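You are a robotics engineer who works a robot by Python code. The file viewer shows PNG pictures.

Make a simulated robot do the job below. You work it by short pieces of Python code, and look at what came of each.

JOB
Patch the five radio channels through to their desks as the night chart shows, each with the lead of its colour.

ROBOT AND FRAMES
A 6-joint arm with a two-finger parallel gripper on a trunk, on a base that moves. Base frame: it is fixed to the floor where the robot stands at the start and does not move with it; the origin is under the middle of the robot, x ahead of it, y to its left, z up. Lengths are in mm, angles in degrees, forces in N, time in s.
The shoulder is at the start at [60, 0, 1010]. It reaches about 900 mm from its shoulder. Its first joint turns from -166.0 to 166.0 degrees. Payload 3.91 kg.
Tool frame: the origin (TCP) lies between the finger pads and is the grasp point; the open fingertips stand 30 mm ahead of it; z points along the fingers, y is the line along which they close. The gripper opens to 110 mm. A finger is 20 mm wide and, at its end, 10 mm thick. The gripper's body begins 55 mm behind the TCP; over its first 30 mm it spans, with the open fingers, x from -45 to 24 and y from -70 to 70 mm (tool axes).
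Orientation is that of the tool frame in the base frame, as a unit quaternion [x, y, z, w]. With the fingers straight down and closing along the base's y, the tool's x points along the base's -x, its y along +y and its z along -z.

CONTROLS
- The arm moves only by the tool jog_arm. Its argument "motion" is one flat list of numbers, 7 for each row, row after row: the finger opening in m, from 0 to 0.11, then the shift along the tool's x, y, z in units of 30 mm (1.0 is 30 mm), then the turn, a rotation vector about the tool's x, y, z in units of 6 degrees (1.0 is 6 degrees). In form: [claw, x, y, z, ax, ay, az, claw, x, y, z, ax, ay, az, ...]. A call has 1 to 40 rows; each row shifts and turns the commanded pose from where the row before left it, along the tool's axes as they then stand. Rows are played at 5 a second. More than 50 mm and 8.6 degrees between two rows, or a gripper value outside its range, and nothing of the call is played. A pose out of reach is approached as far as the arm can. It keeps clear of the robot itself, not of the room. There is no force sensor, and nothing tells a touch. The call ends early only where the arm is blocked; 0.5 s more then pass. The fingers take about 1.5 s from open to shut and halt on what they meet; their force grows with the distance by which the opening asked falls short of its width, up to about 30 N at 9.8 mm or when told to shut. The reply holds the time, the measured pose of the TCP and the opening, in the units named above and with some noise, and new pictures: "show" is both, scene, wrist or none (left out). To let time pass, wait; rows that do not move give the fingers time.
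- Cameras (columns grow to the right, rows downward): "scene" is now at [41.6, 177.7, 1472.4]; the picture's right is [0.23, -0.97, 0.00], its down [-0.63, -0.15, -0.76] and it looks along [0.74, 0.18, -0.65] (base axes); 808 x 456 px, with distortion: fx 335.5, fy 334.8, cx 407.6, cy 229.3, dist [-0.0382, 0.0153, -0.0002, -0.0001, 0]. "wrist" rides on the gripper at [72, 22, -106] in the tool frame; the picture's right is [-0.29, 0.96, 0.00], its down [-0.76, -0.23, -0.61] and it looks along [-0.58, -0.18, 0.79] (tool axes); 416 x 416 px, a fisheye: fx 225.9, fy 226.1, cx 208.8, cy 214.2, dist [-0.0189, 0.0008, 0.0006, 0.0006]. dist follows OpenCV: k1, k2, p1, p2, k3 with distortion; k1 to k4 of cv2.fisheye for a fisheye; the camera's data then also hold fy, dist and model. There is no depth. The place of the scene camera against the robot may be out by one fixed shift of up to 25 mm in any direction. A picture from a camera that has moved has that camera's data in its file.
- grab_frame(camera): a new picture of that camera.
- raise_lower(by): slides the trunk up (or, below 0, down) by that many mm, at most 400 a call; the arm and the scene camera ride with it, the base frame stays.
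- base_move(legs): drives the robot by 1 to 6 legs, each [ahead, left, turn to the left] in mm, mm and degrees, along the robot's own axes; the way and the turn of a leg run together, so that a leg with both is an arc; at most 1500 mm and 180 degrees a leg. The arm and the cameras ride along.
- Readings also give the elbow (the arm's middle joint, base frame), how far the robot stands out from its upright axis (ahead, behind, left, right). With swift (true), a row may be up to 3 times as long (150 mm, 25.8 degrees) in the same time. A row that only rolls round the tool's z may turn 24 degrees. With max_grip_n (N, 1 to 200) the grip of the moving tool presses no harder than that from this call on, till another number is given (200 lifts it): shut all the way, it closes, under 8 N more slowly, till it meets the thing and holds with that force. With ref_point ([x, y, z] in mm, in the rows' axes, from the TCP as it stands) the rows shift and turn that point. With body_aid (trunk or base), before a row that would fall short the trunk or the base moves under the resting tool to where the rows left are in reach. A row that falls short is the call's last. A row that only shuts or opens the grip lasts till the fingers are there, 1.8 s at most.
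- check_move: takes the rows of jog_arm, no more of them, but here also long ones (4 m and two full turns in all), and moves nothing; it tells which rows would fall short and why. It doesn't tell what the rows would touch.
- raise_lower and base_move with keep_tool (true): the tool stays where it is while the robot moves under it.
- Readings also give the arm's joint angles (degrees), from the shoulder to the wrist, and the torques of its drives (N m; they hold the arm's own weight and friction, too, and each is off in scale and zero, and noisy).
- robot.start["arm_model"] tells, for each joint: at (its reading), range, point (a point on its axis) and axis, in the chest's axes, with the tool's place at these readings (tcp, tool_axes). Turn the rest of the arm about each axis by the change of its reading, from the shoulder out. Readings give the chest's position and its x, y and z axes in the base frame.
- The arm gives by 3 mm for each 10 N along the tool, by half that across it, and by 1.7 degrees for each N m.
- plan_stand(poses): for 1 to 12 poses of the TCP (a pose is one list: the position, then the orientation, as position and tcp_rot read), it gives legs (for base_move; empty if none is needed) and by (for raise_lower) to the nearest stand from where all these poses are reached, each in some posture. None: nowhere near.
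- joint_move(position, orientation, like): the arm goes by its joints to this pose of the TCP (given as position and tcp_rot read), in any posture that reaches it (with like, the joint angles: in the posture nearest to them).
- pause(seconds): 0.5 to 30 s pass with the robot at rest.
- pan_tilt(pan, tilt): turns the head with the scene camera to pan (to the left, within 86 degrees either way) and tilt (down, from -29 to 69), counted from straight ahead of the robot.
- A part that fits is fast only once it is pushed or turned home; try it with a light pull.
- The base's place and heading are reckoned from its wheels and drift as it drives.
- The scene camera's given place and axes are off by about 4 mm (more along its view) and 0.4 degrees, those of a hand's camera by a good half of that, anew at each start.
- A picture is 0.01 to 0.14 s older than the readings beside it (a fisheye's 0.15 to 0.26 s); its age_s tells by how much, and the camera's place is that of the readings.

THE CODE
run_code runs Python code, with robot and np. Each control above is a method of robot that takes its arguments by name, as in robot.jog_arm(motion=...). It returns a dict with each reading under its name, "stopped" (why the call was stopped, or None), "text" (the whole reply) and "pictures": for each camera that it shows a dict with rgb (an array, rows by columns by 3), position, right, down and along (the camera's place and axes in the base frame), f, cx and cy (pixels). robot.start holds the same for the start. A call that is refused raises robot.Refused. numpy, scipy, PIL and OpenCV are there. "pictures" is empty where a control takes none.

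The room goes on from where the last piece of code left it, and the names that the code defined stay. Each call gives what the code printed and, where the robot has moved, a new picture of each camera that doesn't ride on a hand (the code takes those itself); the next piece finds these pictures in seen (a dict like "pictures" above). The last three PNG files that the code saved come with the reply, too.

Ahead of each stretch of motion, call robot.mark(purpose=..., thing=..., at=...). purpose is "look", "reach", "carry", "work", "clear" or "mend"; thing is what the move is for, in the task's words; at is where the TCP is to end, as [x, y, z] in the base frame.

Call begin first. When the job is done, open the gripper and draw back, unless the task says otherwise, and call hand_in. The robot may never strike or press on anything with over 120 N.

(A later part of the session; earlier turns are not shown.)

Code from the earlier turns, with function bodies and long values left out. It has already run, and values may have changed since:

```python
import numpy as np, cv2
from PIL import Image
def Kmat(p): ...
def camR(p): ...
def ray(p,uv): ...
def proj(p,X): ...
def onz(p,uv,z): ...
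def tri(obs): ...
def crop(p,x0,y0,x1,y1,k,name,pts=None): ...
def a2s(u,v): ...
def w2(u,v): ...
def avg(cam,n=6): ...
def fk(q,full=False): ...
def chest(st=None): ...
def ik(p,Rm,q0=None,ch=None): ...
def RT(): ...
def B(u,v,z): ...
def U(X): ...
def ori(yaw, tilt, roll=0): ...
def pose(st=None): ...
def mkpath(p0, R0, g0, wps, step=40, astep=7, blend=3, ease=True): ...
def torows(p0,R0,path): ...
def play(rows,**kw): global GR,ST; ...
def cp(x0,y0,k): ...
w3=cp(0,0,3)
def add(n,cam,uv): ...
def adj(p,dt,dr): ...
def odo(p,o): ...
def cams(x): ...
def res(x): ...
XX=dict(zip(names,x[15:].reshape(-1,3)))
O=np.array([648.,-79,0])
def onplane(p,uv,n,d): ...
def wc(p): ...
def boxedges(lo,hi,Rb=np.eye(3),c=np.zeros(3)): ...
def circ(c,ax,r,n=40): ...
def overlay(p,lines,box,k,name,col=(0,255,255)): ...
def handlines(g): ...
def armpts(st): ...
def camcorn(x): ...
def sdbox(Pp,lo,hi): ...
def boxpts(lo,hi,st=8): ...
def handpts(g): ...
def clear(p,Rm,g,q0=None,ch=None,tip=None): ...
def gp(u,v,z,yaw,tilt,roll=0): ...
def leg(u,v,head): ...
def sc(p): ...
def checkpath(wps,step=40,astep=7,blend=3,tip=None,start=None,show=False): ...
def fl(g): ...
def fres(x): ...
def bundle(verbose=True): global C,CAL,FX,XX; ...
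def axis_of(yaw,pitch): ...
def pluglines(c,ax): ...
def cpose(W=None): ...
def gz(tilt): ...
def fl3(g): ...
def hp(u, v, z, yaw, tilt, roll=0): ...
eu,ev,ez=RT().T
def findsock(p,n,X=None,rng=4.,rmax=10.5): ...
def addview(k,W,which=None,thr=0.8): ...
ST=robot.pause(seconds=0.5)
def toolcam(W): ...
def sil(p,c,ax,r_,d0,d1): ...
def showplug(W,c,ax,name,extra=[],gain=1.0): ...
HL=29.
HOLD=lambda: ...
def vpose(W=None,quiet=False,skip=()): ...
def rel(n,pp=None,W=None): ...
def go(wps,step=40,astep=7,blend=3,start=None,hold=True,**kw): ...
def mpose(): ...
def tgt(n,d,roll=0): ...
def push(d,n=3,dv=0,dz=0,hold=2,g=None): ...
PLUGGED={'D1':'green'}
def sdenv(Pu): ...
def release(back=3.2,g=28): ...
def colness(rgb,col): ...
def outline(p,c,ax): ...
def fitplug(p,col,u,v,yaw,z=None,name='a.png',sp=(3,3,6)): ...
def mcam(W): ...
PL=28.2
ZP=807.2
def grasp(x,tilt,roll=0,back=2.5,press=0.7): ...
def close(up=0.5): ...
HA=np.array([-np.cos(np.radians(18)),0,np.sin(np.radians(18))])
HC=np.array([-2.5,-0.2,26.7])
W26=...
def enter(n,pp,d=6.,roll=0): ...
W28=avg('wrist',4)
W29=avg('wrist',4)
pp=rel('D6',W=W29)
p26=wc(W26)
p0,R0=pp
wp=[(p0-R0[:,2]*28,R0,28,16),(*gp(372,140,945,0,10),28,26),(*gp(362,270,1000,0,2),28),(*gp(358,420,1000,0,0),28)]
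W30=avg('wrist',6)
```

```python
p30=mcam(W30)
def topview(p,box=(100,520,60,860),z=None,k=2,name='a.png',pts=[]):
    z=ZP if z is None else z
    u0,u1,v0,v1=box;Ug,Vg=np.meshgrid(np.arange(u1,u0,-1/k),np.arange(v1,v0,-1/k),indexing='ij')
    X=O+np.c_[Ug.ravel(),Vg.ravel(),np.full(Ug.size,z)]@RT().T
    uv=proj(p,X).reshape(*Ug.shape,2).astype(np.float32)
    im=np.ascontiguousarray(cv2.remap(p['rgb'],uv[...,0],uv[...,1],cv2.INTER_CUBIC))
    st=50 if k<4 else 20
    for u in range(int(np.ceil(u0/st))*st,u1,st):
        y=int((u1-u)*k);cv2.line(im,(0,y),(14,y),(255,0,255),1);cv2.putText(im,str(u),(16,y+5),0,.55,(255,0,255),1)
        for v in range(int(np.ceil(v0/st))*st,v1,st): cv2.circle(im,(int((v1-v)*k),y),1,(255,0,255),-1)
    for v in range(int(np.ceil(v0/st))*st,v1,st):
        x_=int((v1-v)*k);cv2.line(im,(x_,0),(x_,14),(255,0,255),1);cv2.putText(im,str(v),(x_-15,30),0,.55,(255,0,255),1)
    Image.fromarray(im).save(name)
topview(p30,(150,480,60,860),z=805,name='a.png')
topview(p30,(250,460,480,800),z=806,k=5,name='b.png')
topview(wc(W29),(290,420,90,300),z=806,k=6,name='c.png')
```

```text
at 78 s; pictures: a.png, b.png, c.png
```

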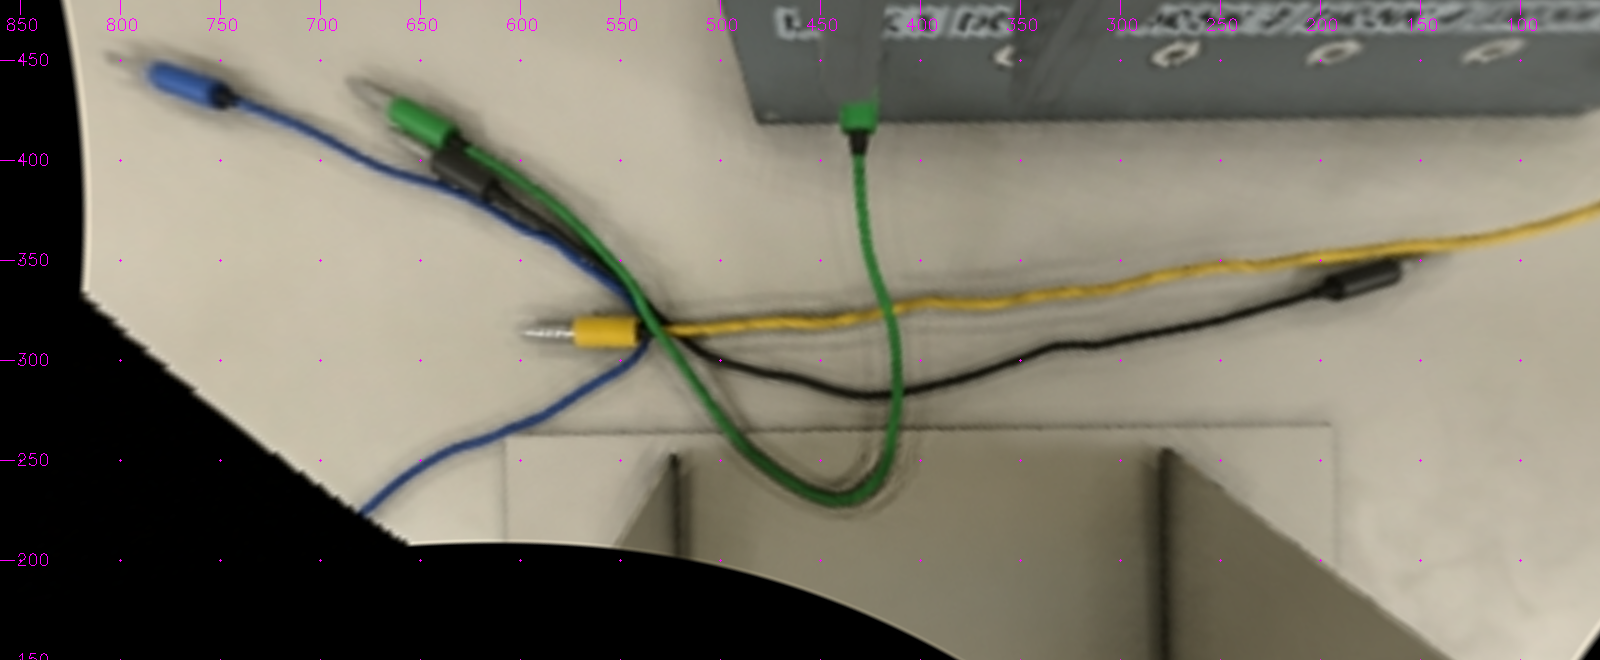

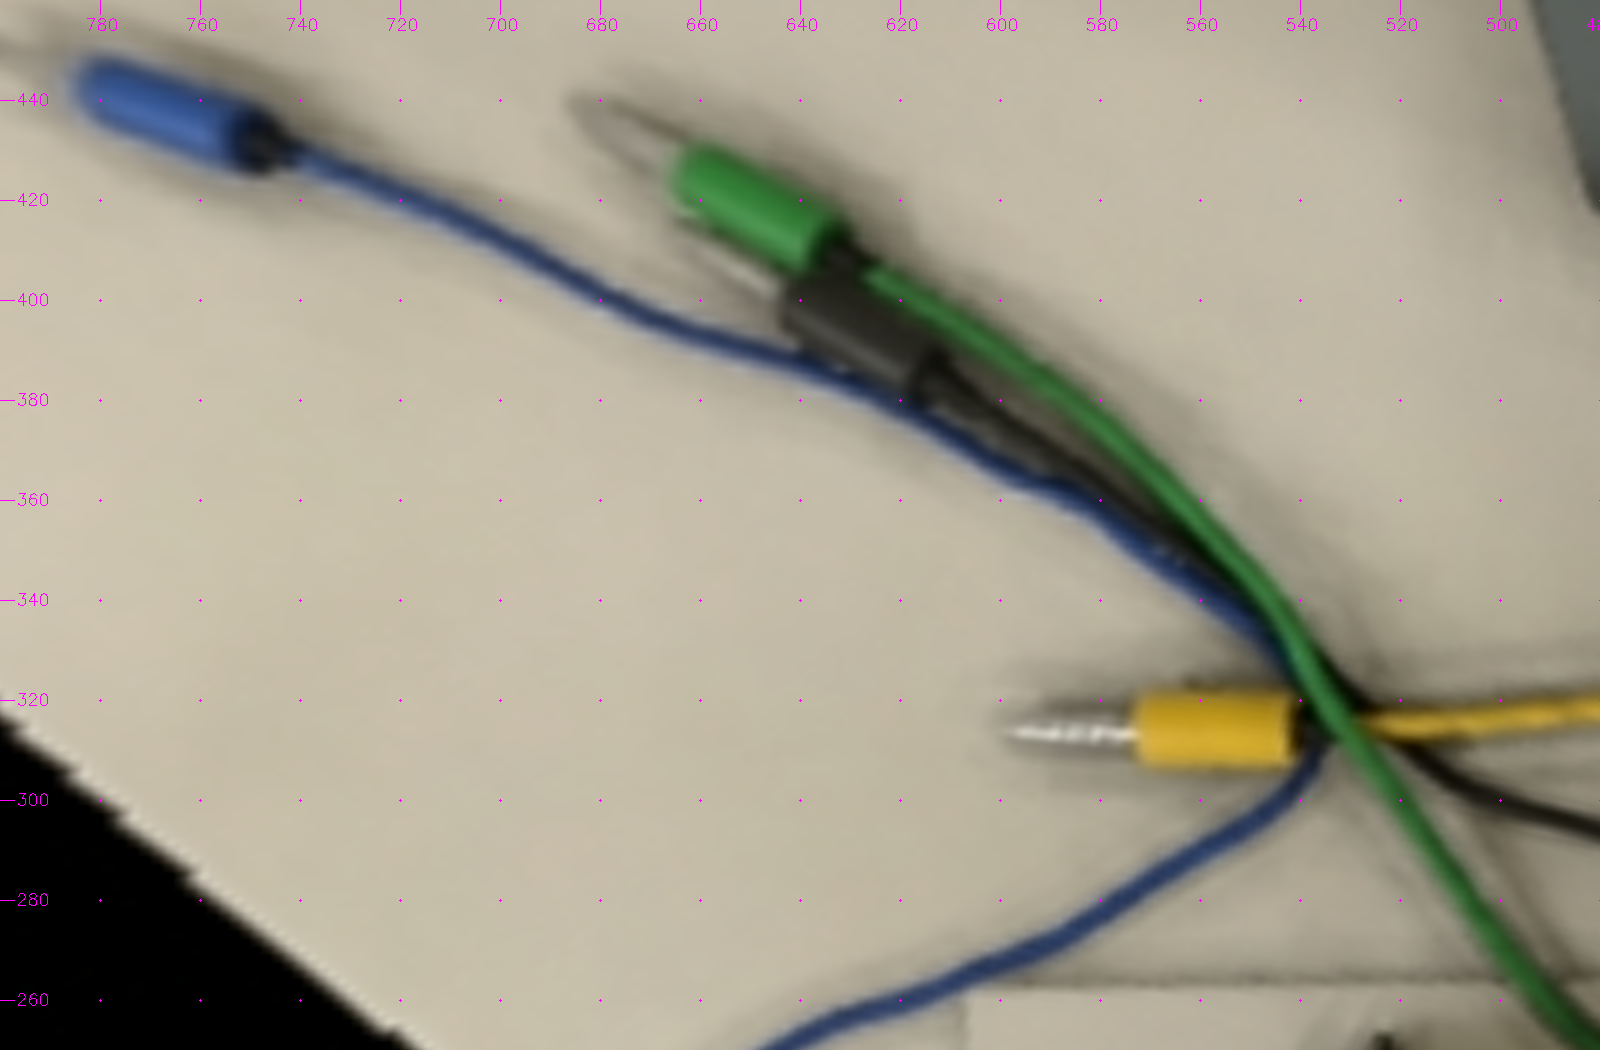

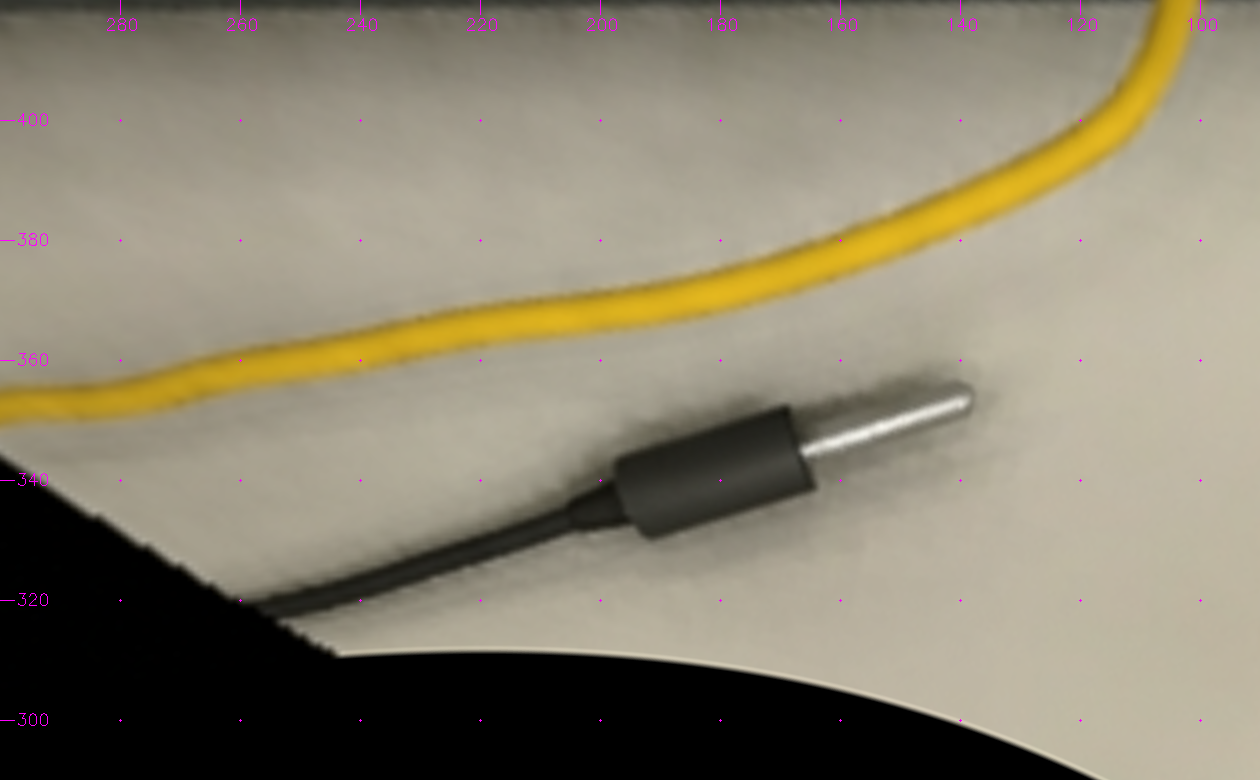

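```python
fb=fitplug(wc(W29),'black',341,180,-73)
nb=axis_of(fb[2]+90,0);GZ=26.
pg,Rg,gzz=grasp(fb,18,0,back=3.2,press=0.8)
print(clear(pg,Rg,22)[2][:4]);print(clear(pg-nb*22+ez*16,Rg,22)[2][:4])
wp=[(*gp(345,300,960,-35,10),26),(pg-nb*22+ez*72,Rg,22,26)]
checkpath(wp,step=34)
```

```text
black fit [340.6  180.27 -72.92]
[(15.4, 'fore/chart'), (23.9, 'body/bay'), (28.2, 'fore/gus'), (56.6, 'fing/bay')]
[(9.0, 'fore/chart'), (24.3, 'fore/gus'), (37.6, 'neck/chart'), (44.9, 'body/bay')]
rows 14 clear [((27.6, 8), 'body/bay'), ((33.3, 6), 'cam/chart'), ((33.7, 8), 'body/chart'), ((33.8, 13), 'neck/chart'), ((36.0, 13), 'fore/gus')]
qmin [  5.  44.   0.  78. -25.  32.  -5.] qmax [27. 58.  0. 85. -0. 58. 67.] dq [2. 2. 0. 1. 4. 3. 8.]
at 78 s; pictures: a.png
```

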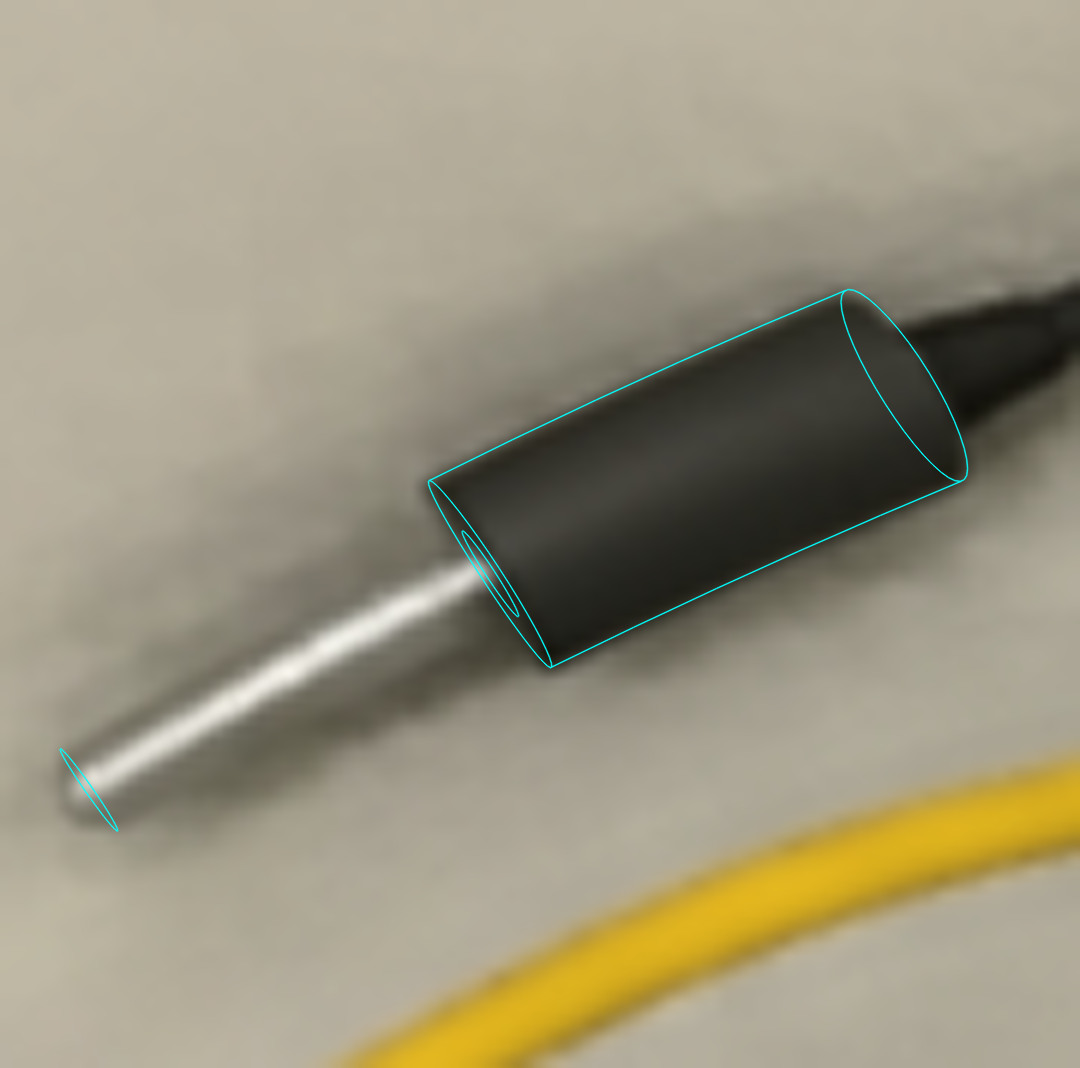

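```python
robot.mark(purpose='reach',thing='black lead, its plug near DESK 5',at=list(pg))
go(wp,step=34)
W31=avg('wrist',4);p31=mcam(W31);crop(W31,0,0,416,416,3,'w.png')
fb=fitplug(p31,'black',*fb)
c29=np.array([w3(*q) for q in[(585,465),(580,400),(600,355),(680,290),(780,235),(880,200),(1000,172),(1180,145)]])
t=np.linspace(0,7,141);c29=np.c_[np.interp(t,range(8),c29[:,0]),np.interp(t,range(8),c29[:,1])]
```

```text
t 81.0 U [317.63 182.77 902.02] err [ 1.35 -1.74 -1.  ] rot err [ 0.12  0.24 -0.4 ] gap 22.9 
 q [27.0, 58.3, 0.0, 79.6, -24.5, 32.0, 65.4] tau [-0.16, -20.21, -0.2, -4.19, -0.22, -0.2, -0.04] chest z 1149.0
black fit [340.35 179.66 -73.05]
at 81 s; pictures: scene, w.png, a.png
```

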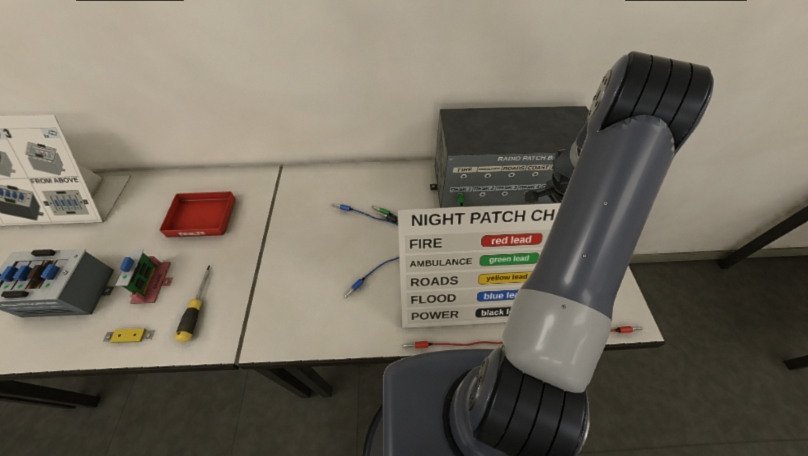

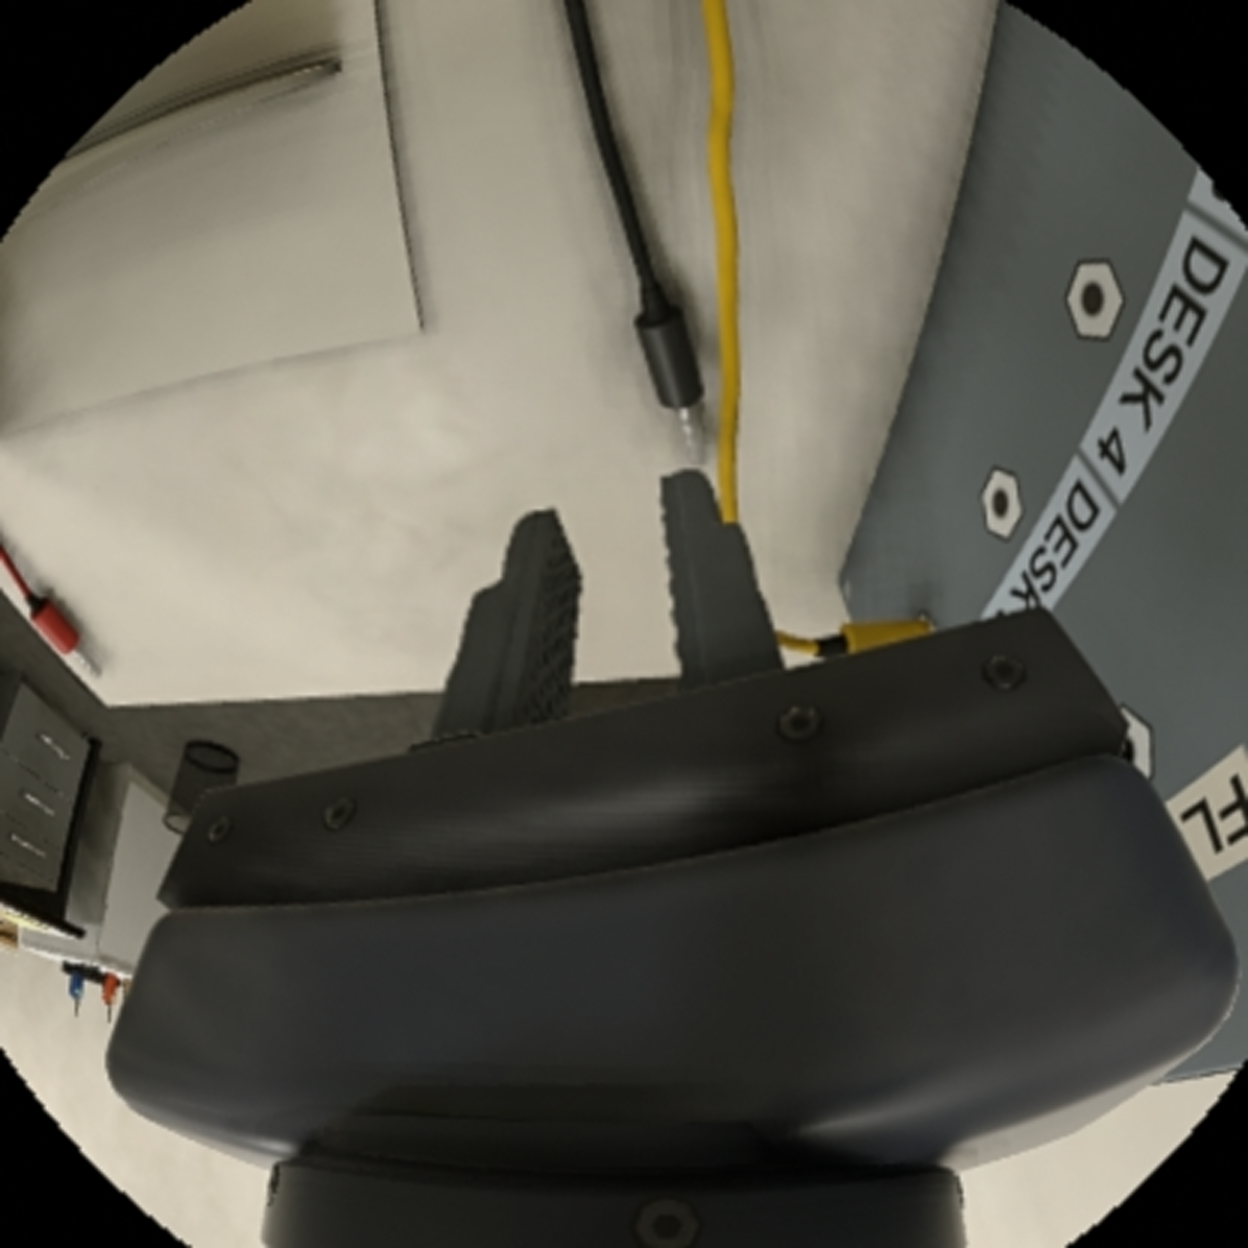

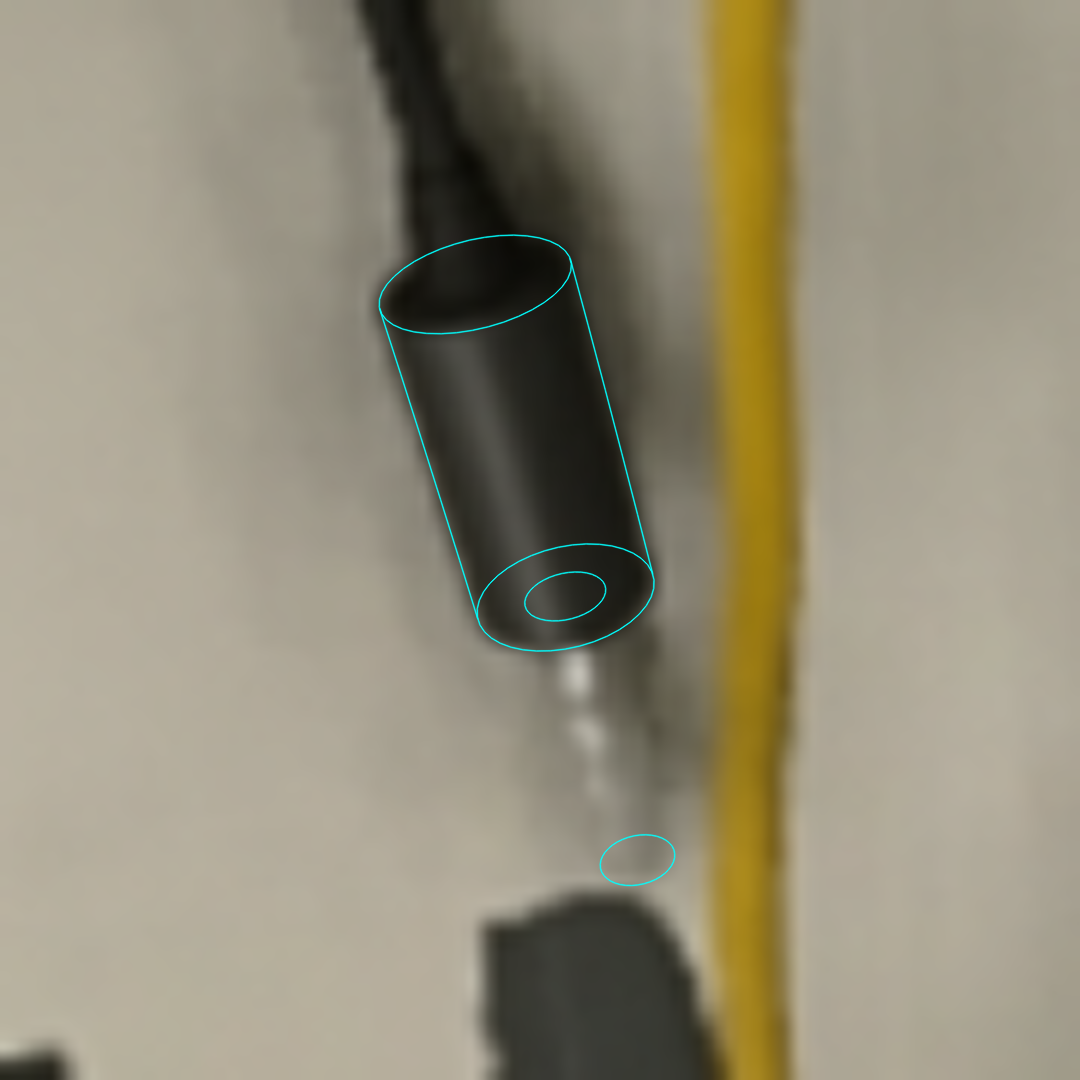

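```python
for q in[(730,510),(730,420),(729,330),(726,230),(719,130),(713,20)]:
    best_=min(((np.abs(tri([(p31,w3(*q)),(wc(W29),a)])[1]).sum(),i) for i,a in enumerate(c29)))
    print(U(tri([(p31,w3(*q)),(wc(W29),c29[best_[1]])])[0]),round(best_[0],1))
pg,Rg,gzz=grasp(fb,18,0,back=3.2,press=0.6)
wp=[(pg-nb*20+ez*27,Rg,22,16),(pg+ez*15,Rg,23,10),(pg,Rg,23,6)]
checkpath(wp,blend=1.2,show=True)
```

```text
[350.67 162.59 856.98] 0.0
[348.53 187.68 851.5 ] 0.2
[345.56 211.96 850.1 ] 0.2
[342.52 236.05 849.74] 0.2
[339.87 257.49 847.32] 0.2
[341.01 280.57 833.75] 3.8
0 [317.71 183.53 895.38] [ 27.  59.   0.  80. -25.  31.  66.] [(33.3, 'fore/gus'), (34.9, 'neck/chart')]
1 [317.81 183.92 880.27] [ 27.  61.   0.  79. -26.  30.  68.] [(27.4, 'fore/chart'), (32.0, 'fore/gus')]
2 [318.09 184.38 864.95] [ 27.  63.   0.  79. -28.  29.  70.] [(19.3, 'fore/chart'), (27.2, 'fore/gus')]
3 [322.63 185.93 855.33] [ 26.  64.   0.  78. -28.  28.  71.] [(17.6, 'fore/chart'), (26.2, 'fore/gus')]
4 [330.59 188.38 850.3 ] [ 26.  66.   0.  76. -28.  29.  71.] [(20.4, 'fore/chart'), (29.1, 'fore/gus')]
5 [336.4  190.17 845.07] [ 25.  67.   0.  75. -28.  29.  71.] [(21.7, 'fore/chart'), (24.8, 'body/bay')]
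6 [337.08 190.38 839.3 ] [ 25.  67.   0.  74. -28.  29.  72.] [(19.4, 'fore/chart'), (24.1, 'body/bay')]
7 [337.08 190.38 833.63] [ 25.  68.   0.  74. -29.  29.  72.] [(16.7, 'fore/chart'), (24.1, 'body/bay')]
8 [337.08 190.38 831.22] [ 25.  68.   0.  74. -29.  29.  72.] [(15.4, 'fore/chart'), (24.1, 'body/bay')]
rows 9 clear [((15.4, 8), 'fore/chart'), ((24.1, 6), 'body/bay'), ((26.2, 3), 'fore/gus'), ((33.5, 1), 'neck/chart'), ((55.5, 0), 'body/chart')]
qmin [ 25.  58.   0.  74. -29.  28.  65.] qmax [ 27.  68.   0.  80. -24.  32.  72.] dq [1. 2. 0. 2. 1. 1. 2.]
at 81 s; pictures: none, as the robot has not moved
```

```python
go(wp,blend=1.2)
W32=avg('wrist',4);p32=mcam(W32)
fb2=fitplug(p32,'black',*fb)
p0,R0=mpose();print('handle in tool',R0.T@(B(fb2[0],fb2[1],ZP)-p0),R0.T@axis_of(fb2[2],0),gzz)
crop(W32,0,0,416,416,3,'w.png')
```

```text
t 83.3 U [336.68 191.11 832.18] err [-0.4   0.73  0.96] rot err [-0.17  0.07  0.04] gap 22.8 
 q [25.3, 68.5, 0.0, 73.6, -28.2, 28.5, 71.7] tau [0.1, -20.73, -0.08, -3.71, -0.03, -0.09, -0.04] chest z 1149.0
black fit [340.18 179.11 -72.29]
handle in tool [-4.2  -0.23 27.61] [-0.95  0.01  0.31] 25.88896139266118
at 83 s; pictures: scene, a.png, w.png
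```

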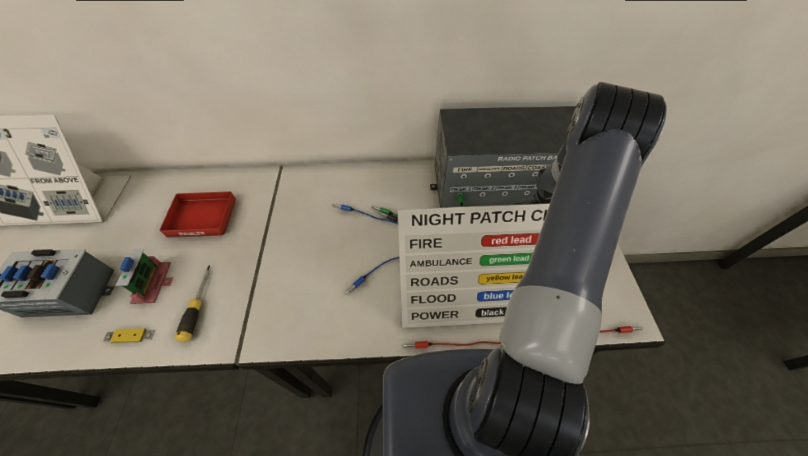

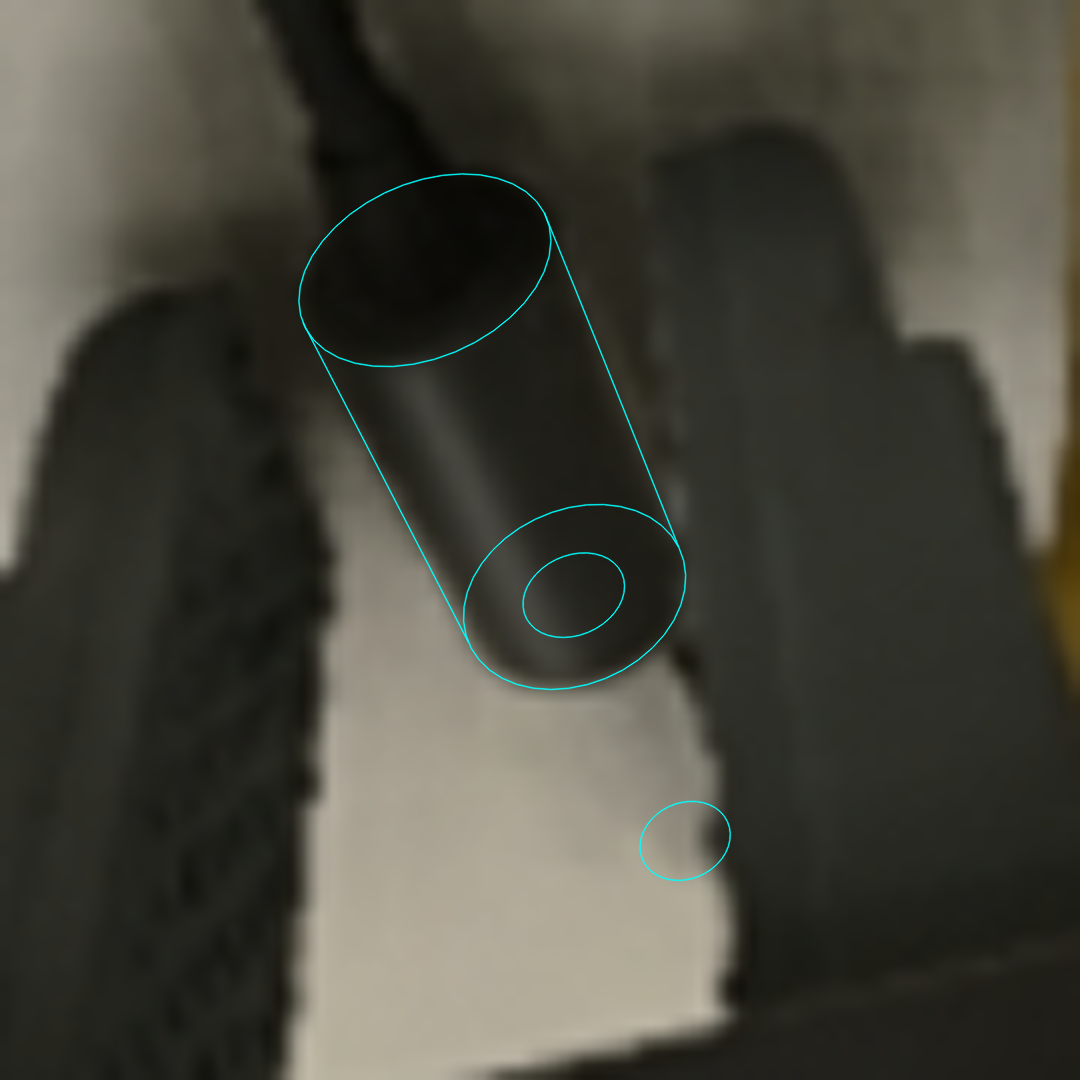

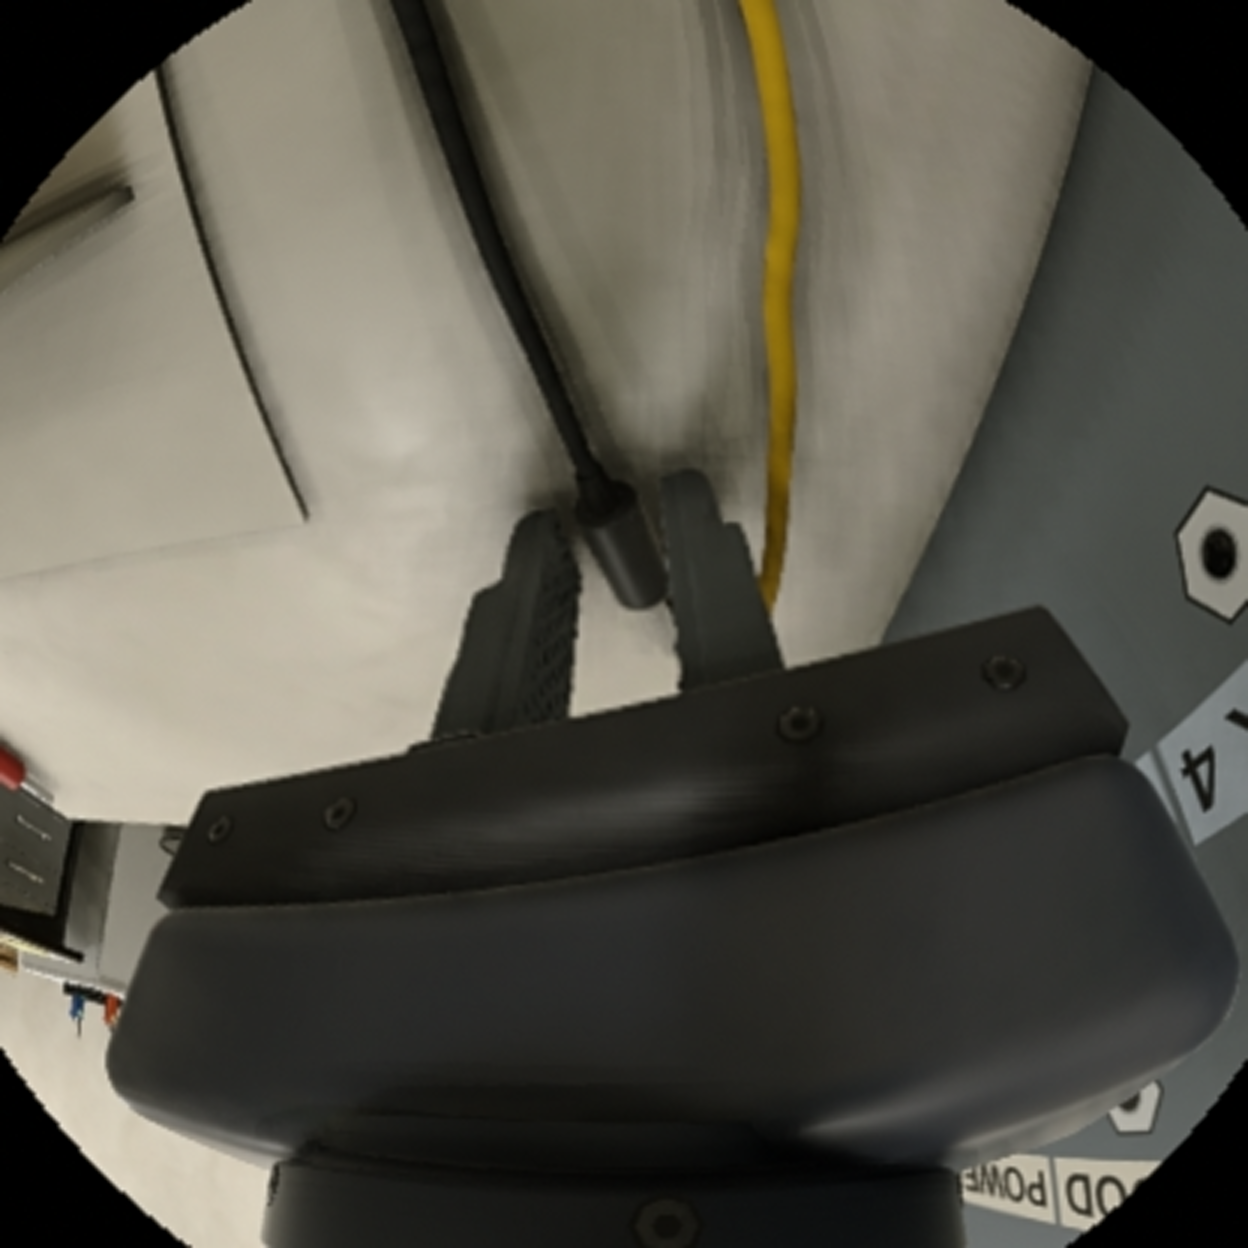

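```python
close(up=-0.4)
W33=avg('wrist',4)
HA=np.array([-np.cos(np.radians(18)),0,np.sin(np.radians(18))]);HC=np.array([-4.1,-0.2,27.2]);TIP=HC+HA*(HL/2+PL)
showplug(W33,HC,HA,'a.png',gain=1.6)
p0,R0=mpose()
wp=[(p0+ez*18-nb*4,R0,0,9),(p0+ez*32-nb*20+ev*8,R0,0,14),(*gp(322,225,882,-62,18),0,20),(*gp(352,290,882,-15,18),0,20),(*tgt('D3',-7),0,10)]
checkpath(wp,step=24,blend=2,tip=TIP)
```

```text
gap 13.7 tau [-0.32, -20.58, -0.43, -3.88, 0.01, -0.51, 0.04] [336.79 190.89 832.19]
rows 18 clear [((3.4, 17), 'pin/bay'), ((16.3, 0), 'fore/chart'), ((23.0, 11), 'neck/chart'), ((25.4, 0), 'body/bay'), ((28.2, 0), 'fore/gus')]
qmin [ 20.  54.   0.  74. -28.  19. -35.] qmax [26. 68.  0. 89. 17. 29. 72.] dq [ 1.  3.  0.  3.  6.  2. 12.]
at 85 s; pictures: scene, a.png
```

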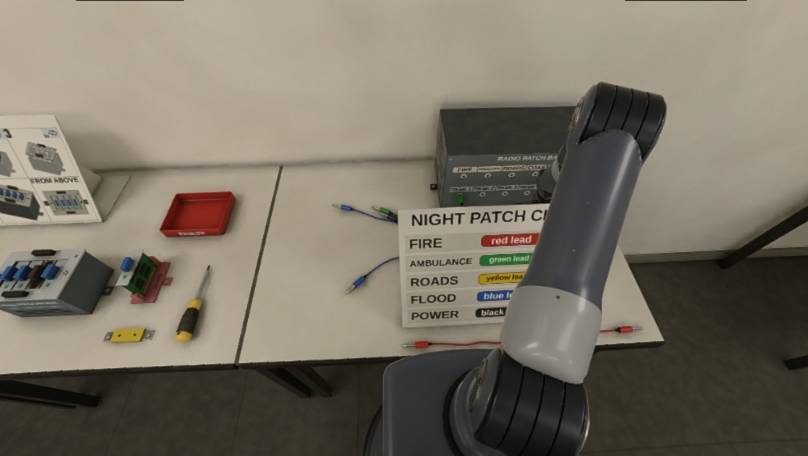

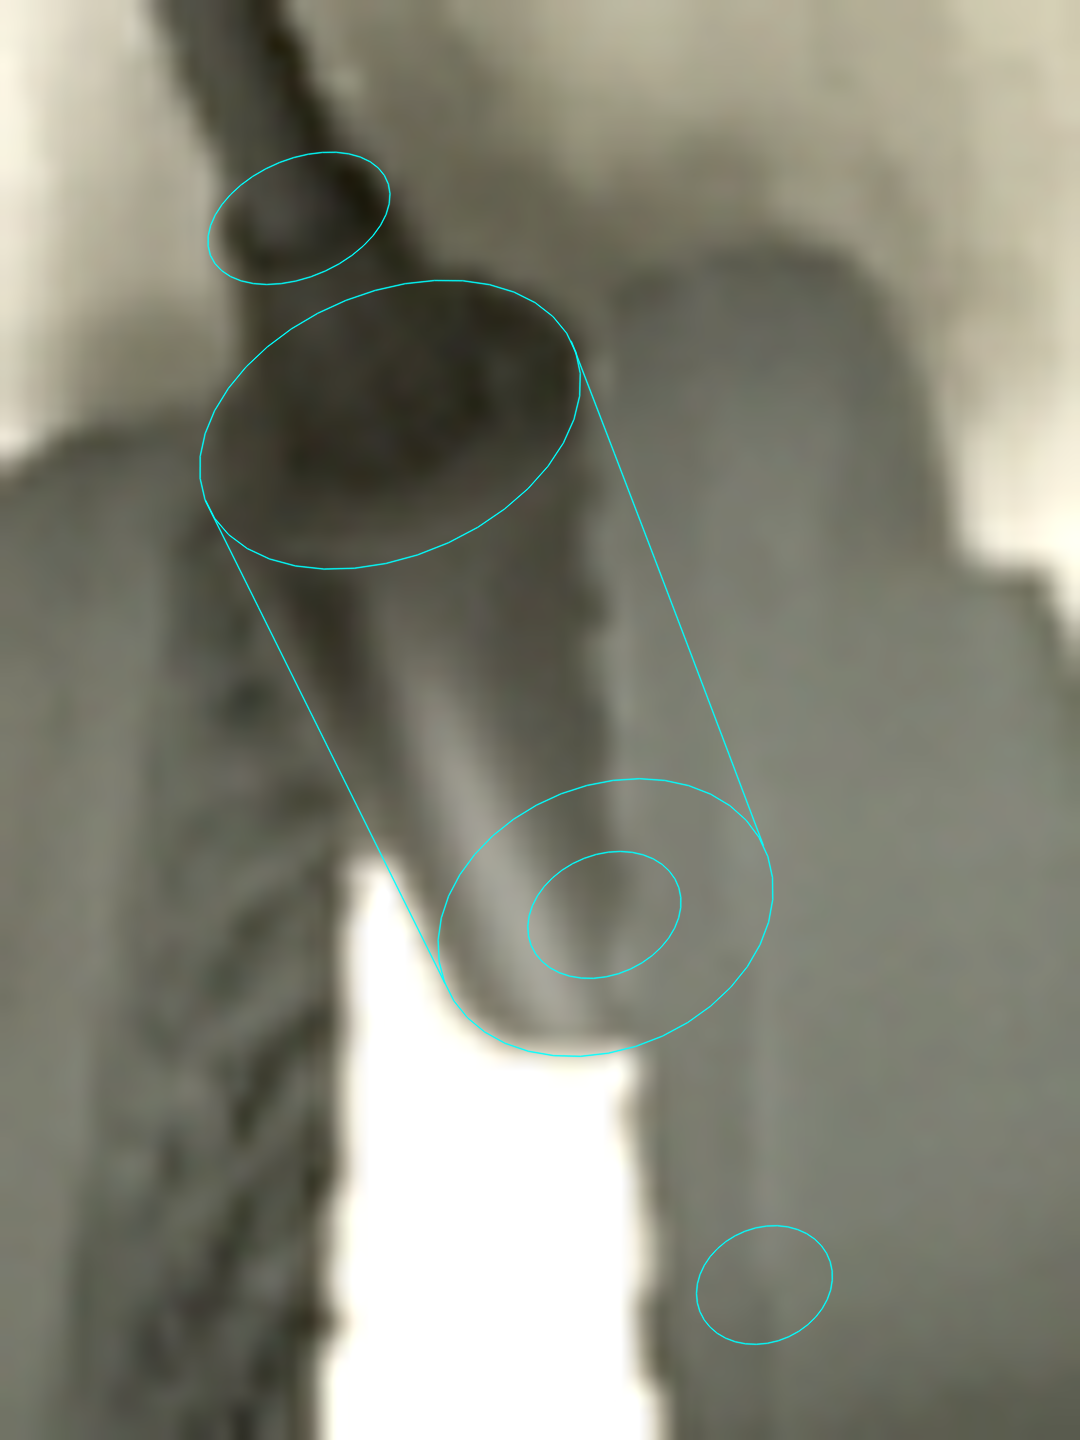

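```python
HC=np.array([-3.8,-0.2,27.3]);TIP=HC+HA*(HL/2+PL)
robot.mark(purpose='carry',thing='black lead plug to DESK 3',at=list(tgt('D3',-7)[0]))
go(wp[:2],step=24,blend=1.5,hold=False)
if ST['finger_gap']>12:
    go(wp[2:4]+[(*tgt('D3',-7),0,10)],step=24,blend=2)
    W34=avg('wrist',4);pp=rel('D3',W=W34)
    crop(W34,0,0,416,416,3,'w.png');showplug(W34,HC,HA,'a.png',gain=1.6)
```

```text
t 86.4 U [318.64 193.46 863.47] err [ 0.96  0.44 -0.71] rot err [-0.14 -0.07  0.04] gap 13.6 
 q [26.0, 62.8, 0.0, 79.5, -28.3, 27.8, 71.3] tau [-0.2, -20.3, -0.03, -4.25, -0.13, -0.19, 0.0] chest z 1149.0
t 89.9 U [360.77 307.76 893.92] err [-0.07 -0.22 -0.41] rot err [-0.18  0.35  0.21] gap 13.7 
 q [20.2, 57.0, 0.0, 85.0, 17.1, 22.3, -35.4] tau [-0.02, -19.98, -0.27, -3.6, 0.0, -0.36, 0.04] chest z 1149.0
['D2', 'D5', 'FIRE'] corr [ 2.16  0.84 -0.06] [0.03 0.02 0.07] rms px 0.04 sd [0.21 0.36 0.3 ]
tip-D3 [-5.44  1.06 -0.71] yaw -0.05 pitch -0.35
at 90 s; pictures: scene, w.png, a.png
```

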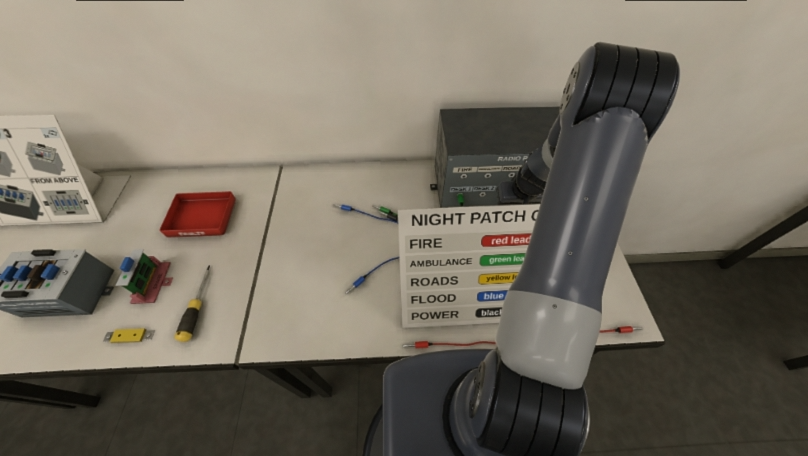

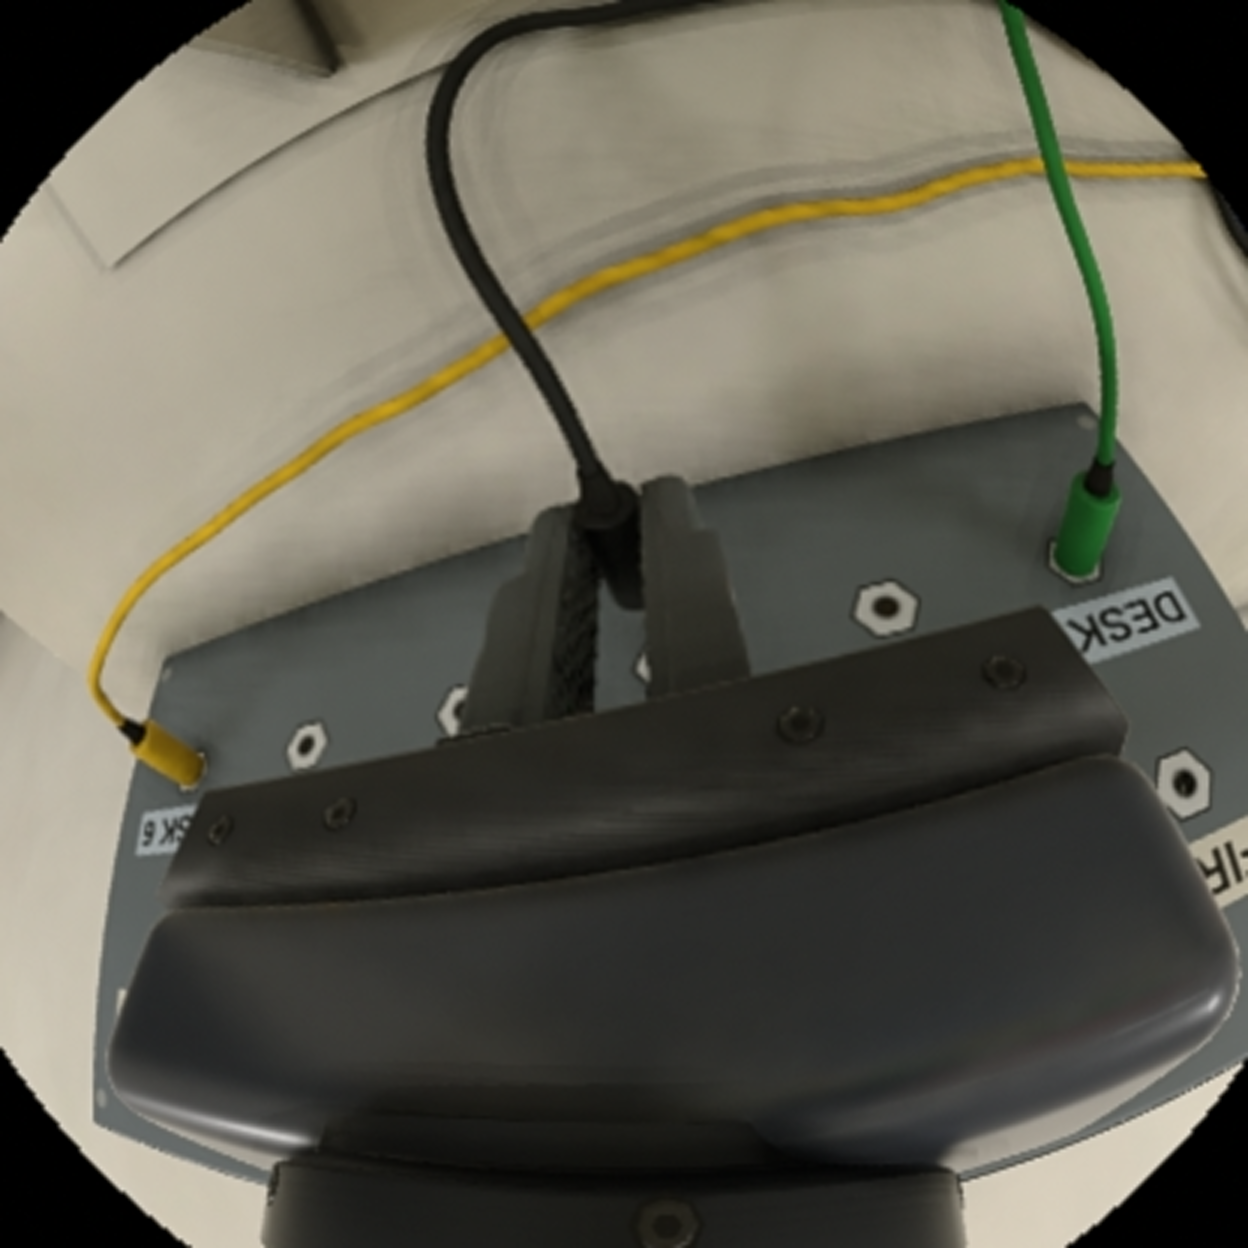

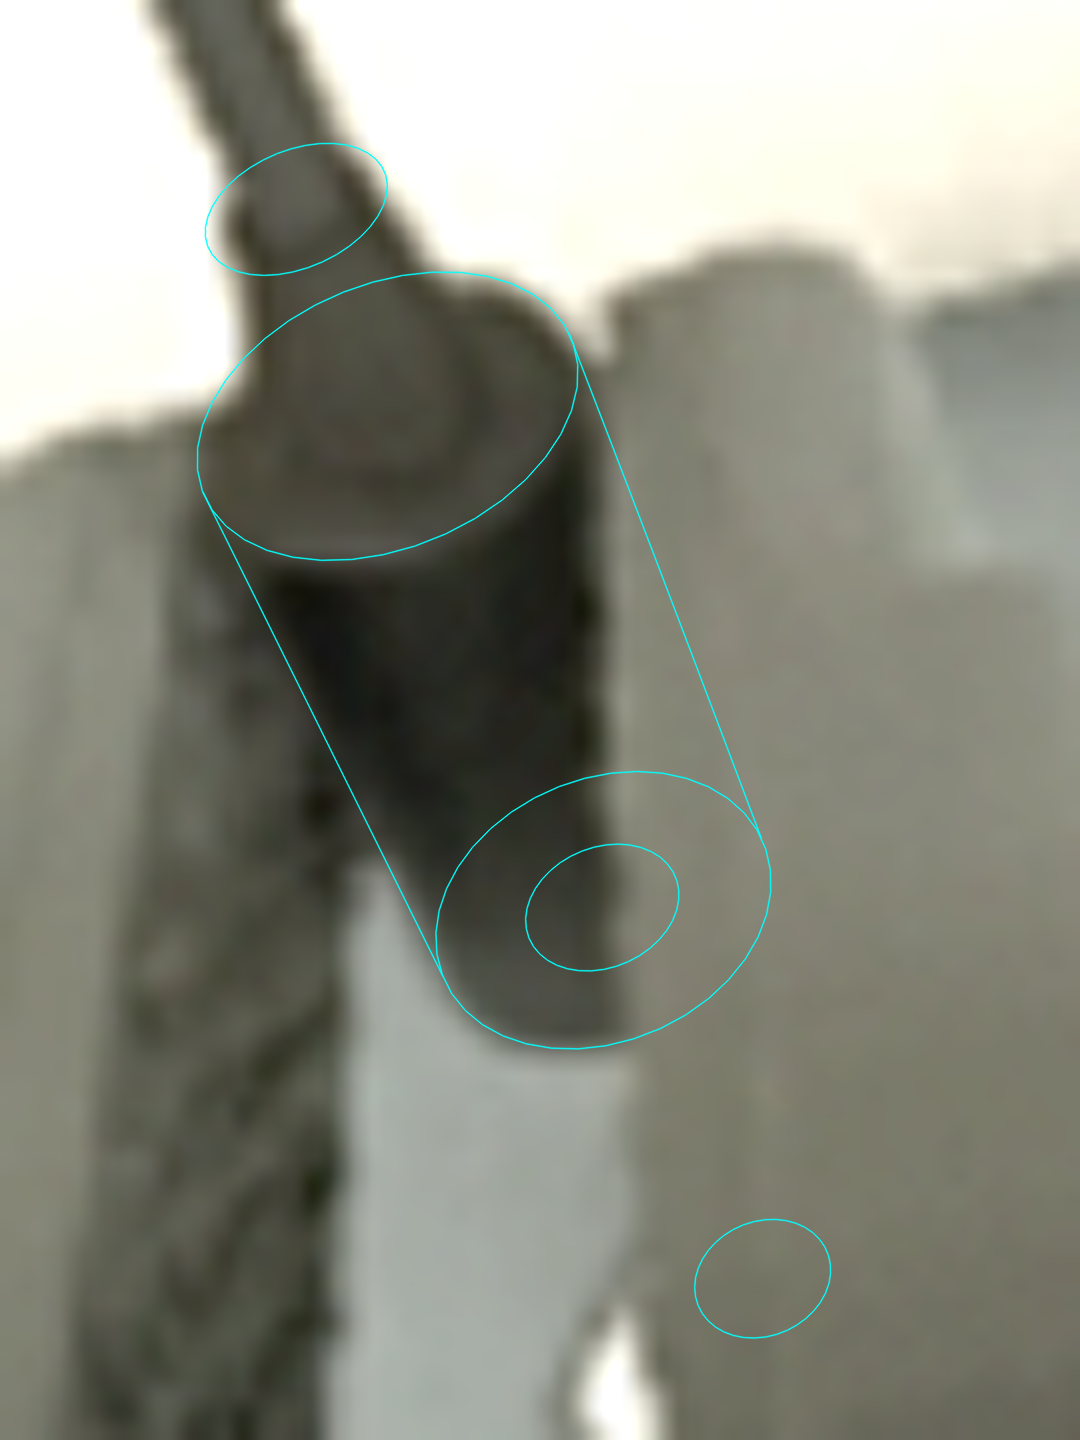

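```python
HC=np.array([-4.1,-0.2,27.2]);TIP=HC+HA*(HL/2+PL)
def depth(n,pp): return ((pp[0]+pp[1]@TIP-XX[n])@RT())
robot.mark(purpose='work',thing='black lead plug into DESK 3',at=list(tgt('D3',28)[0]))
t0=np.array(ST['joint torques'])
W35,pp=enter('D3',pp);d=depth('D3',pp)
if d[0]>4.3 and abs(ST['joint torques'][5]-t0[5])<0.7:
    push(32.5,n=7,dz=-0.5*d[2],dv=0.5*(0.4-d[1]))
    W36=avg('wrist',4);pp=rel('D3',W=W36);showplug(W36,HC,HA,'a.png',gain=1.6)
else: showplug(W35,HC,HA,'a.png',gain=1.6)
```

```text
t 91.4 U [371.25 307.52 893.61] err [-2.33 -0.91 -0.53] rot err [ 0.15 -0.13 -0.06] gap 13.6 
 q [19.7, 57.7, 0.0, 83.3, 15.6, 22.5, -33.6] tau [0.06, -19.84, -0.26, -3.75, 0.2, -0.3, -0.04] chest z 1149.0
['D2', 'D4', 'D5', 'FIRE'] corr [1.4  0.49 0.23] [ 0.02 -0.05  0.09] rms px 0.11 sd [0.24 0.35 0.28]
tip-D3 [5.33 0.48 0.08] yaw -0.01 pitch 0.10
t 93.3 gap 13.6 tau [-4.81, -23.4, -0.18, -11.74, 1.1, -3.4, -0.06]
['D2', 'D4', 'D5', 'POWER'] corr [ 0.73  1.68 -0.54] [ 0.01 -0.02  0.04] rms px 0.04 sd [0.18 0.32 0.25]
tip-D3 [28.25  0.22 -0.25] yaw -0.20 pitch -0.65
at 93 s; pictures: scene, a.png
```

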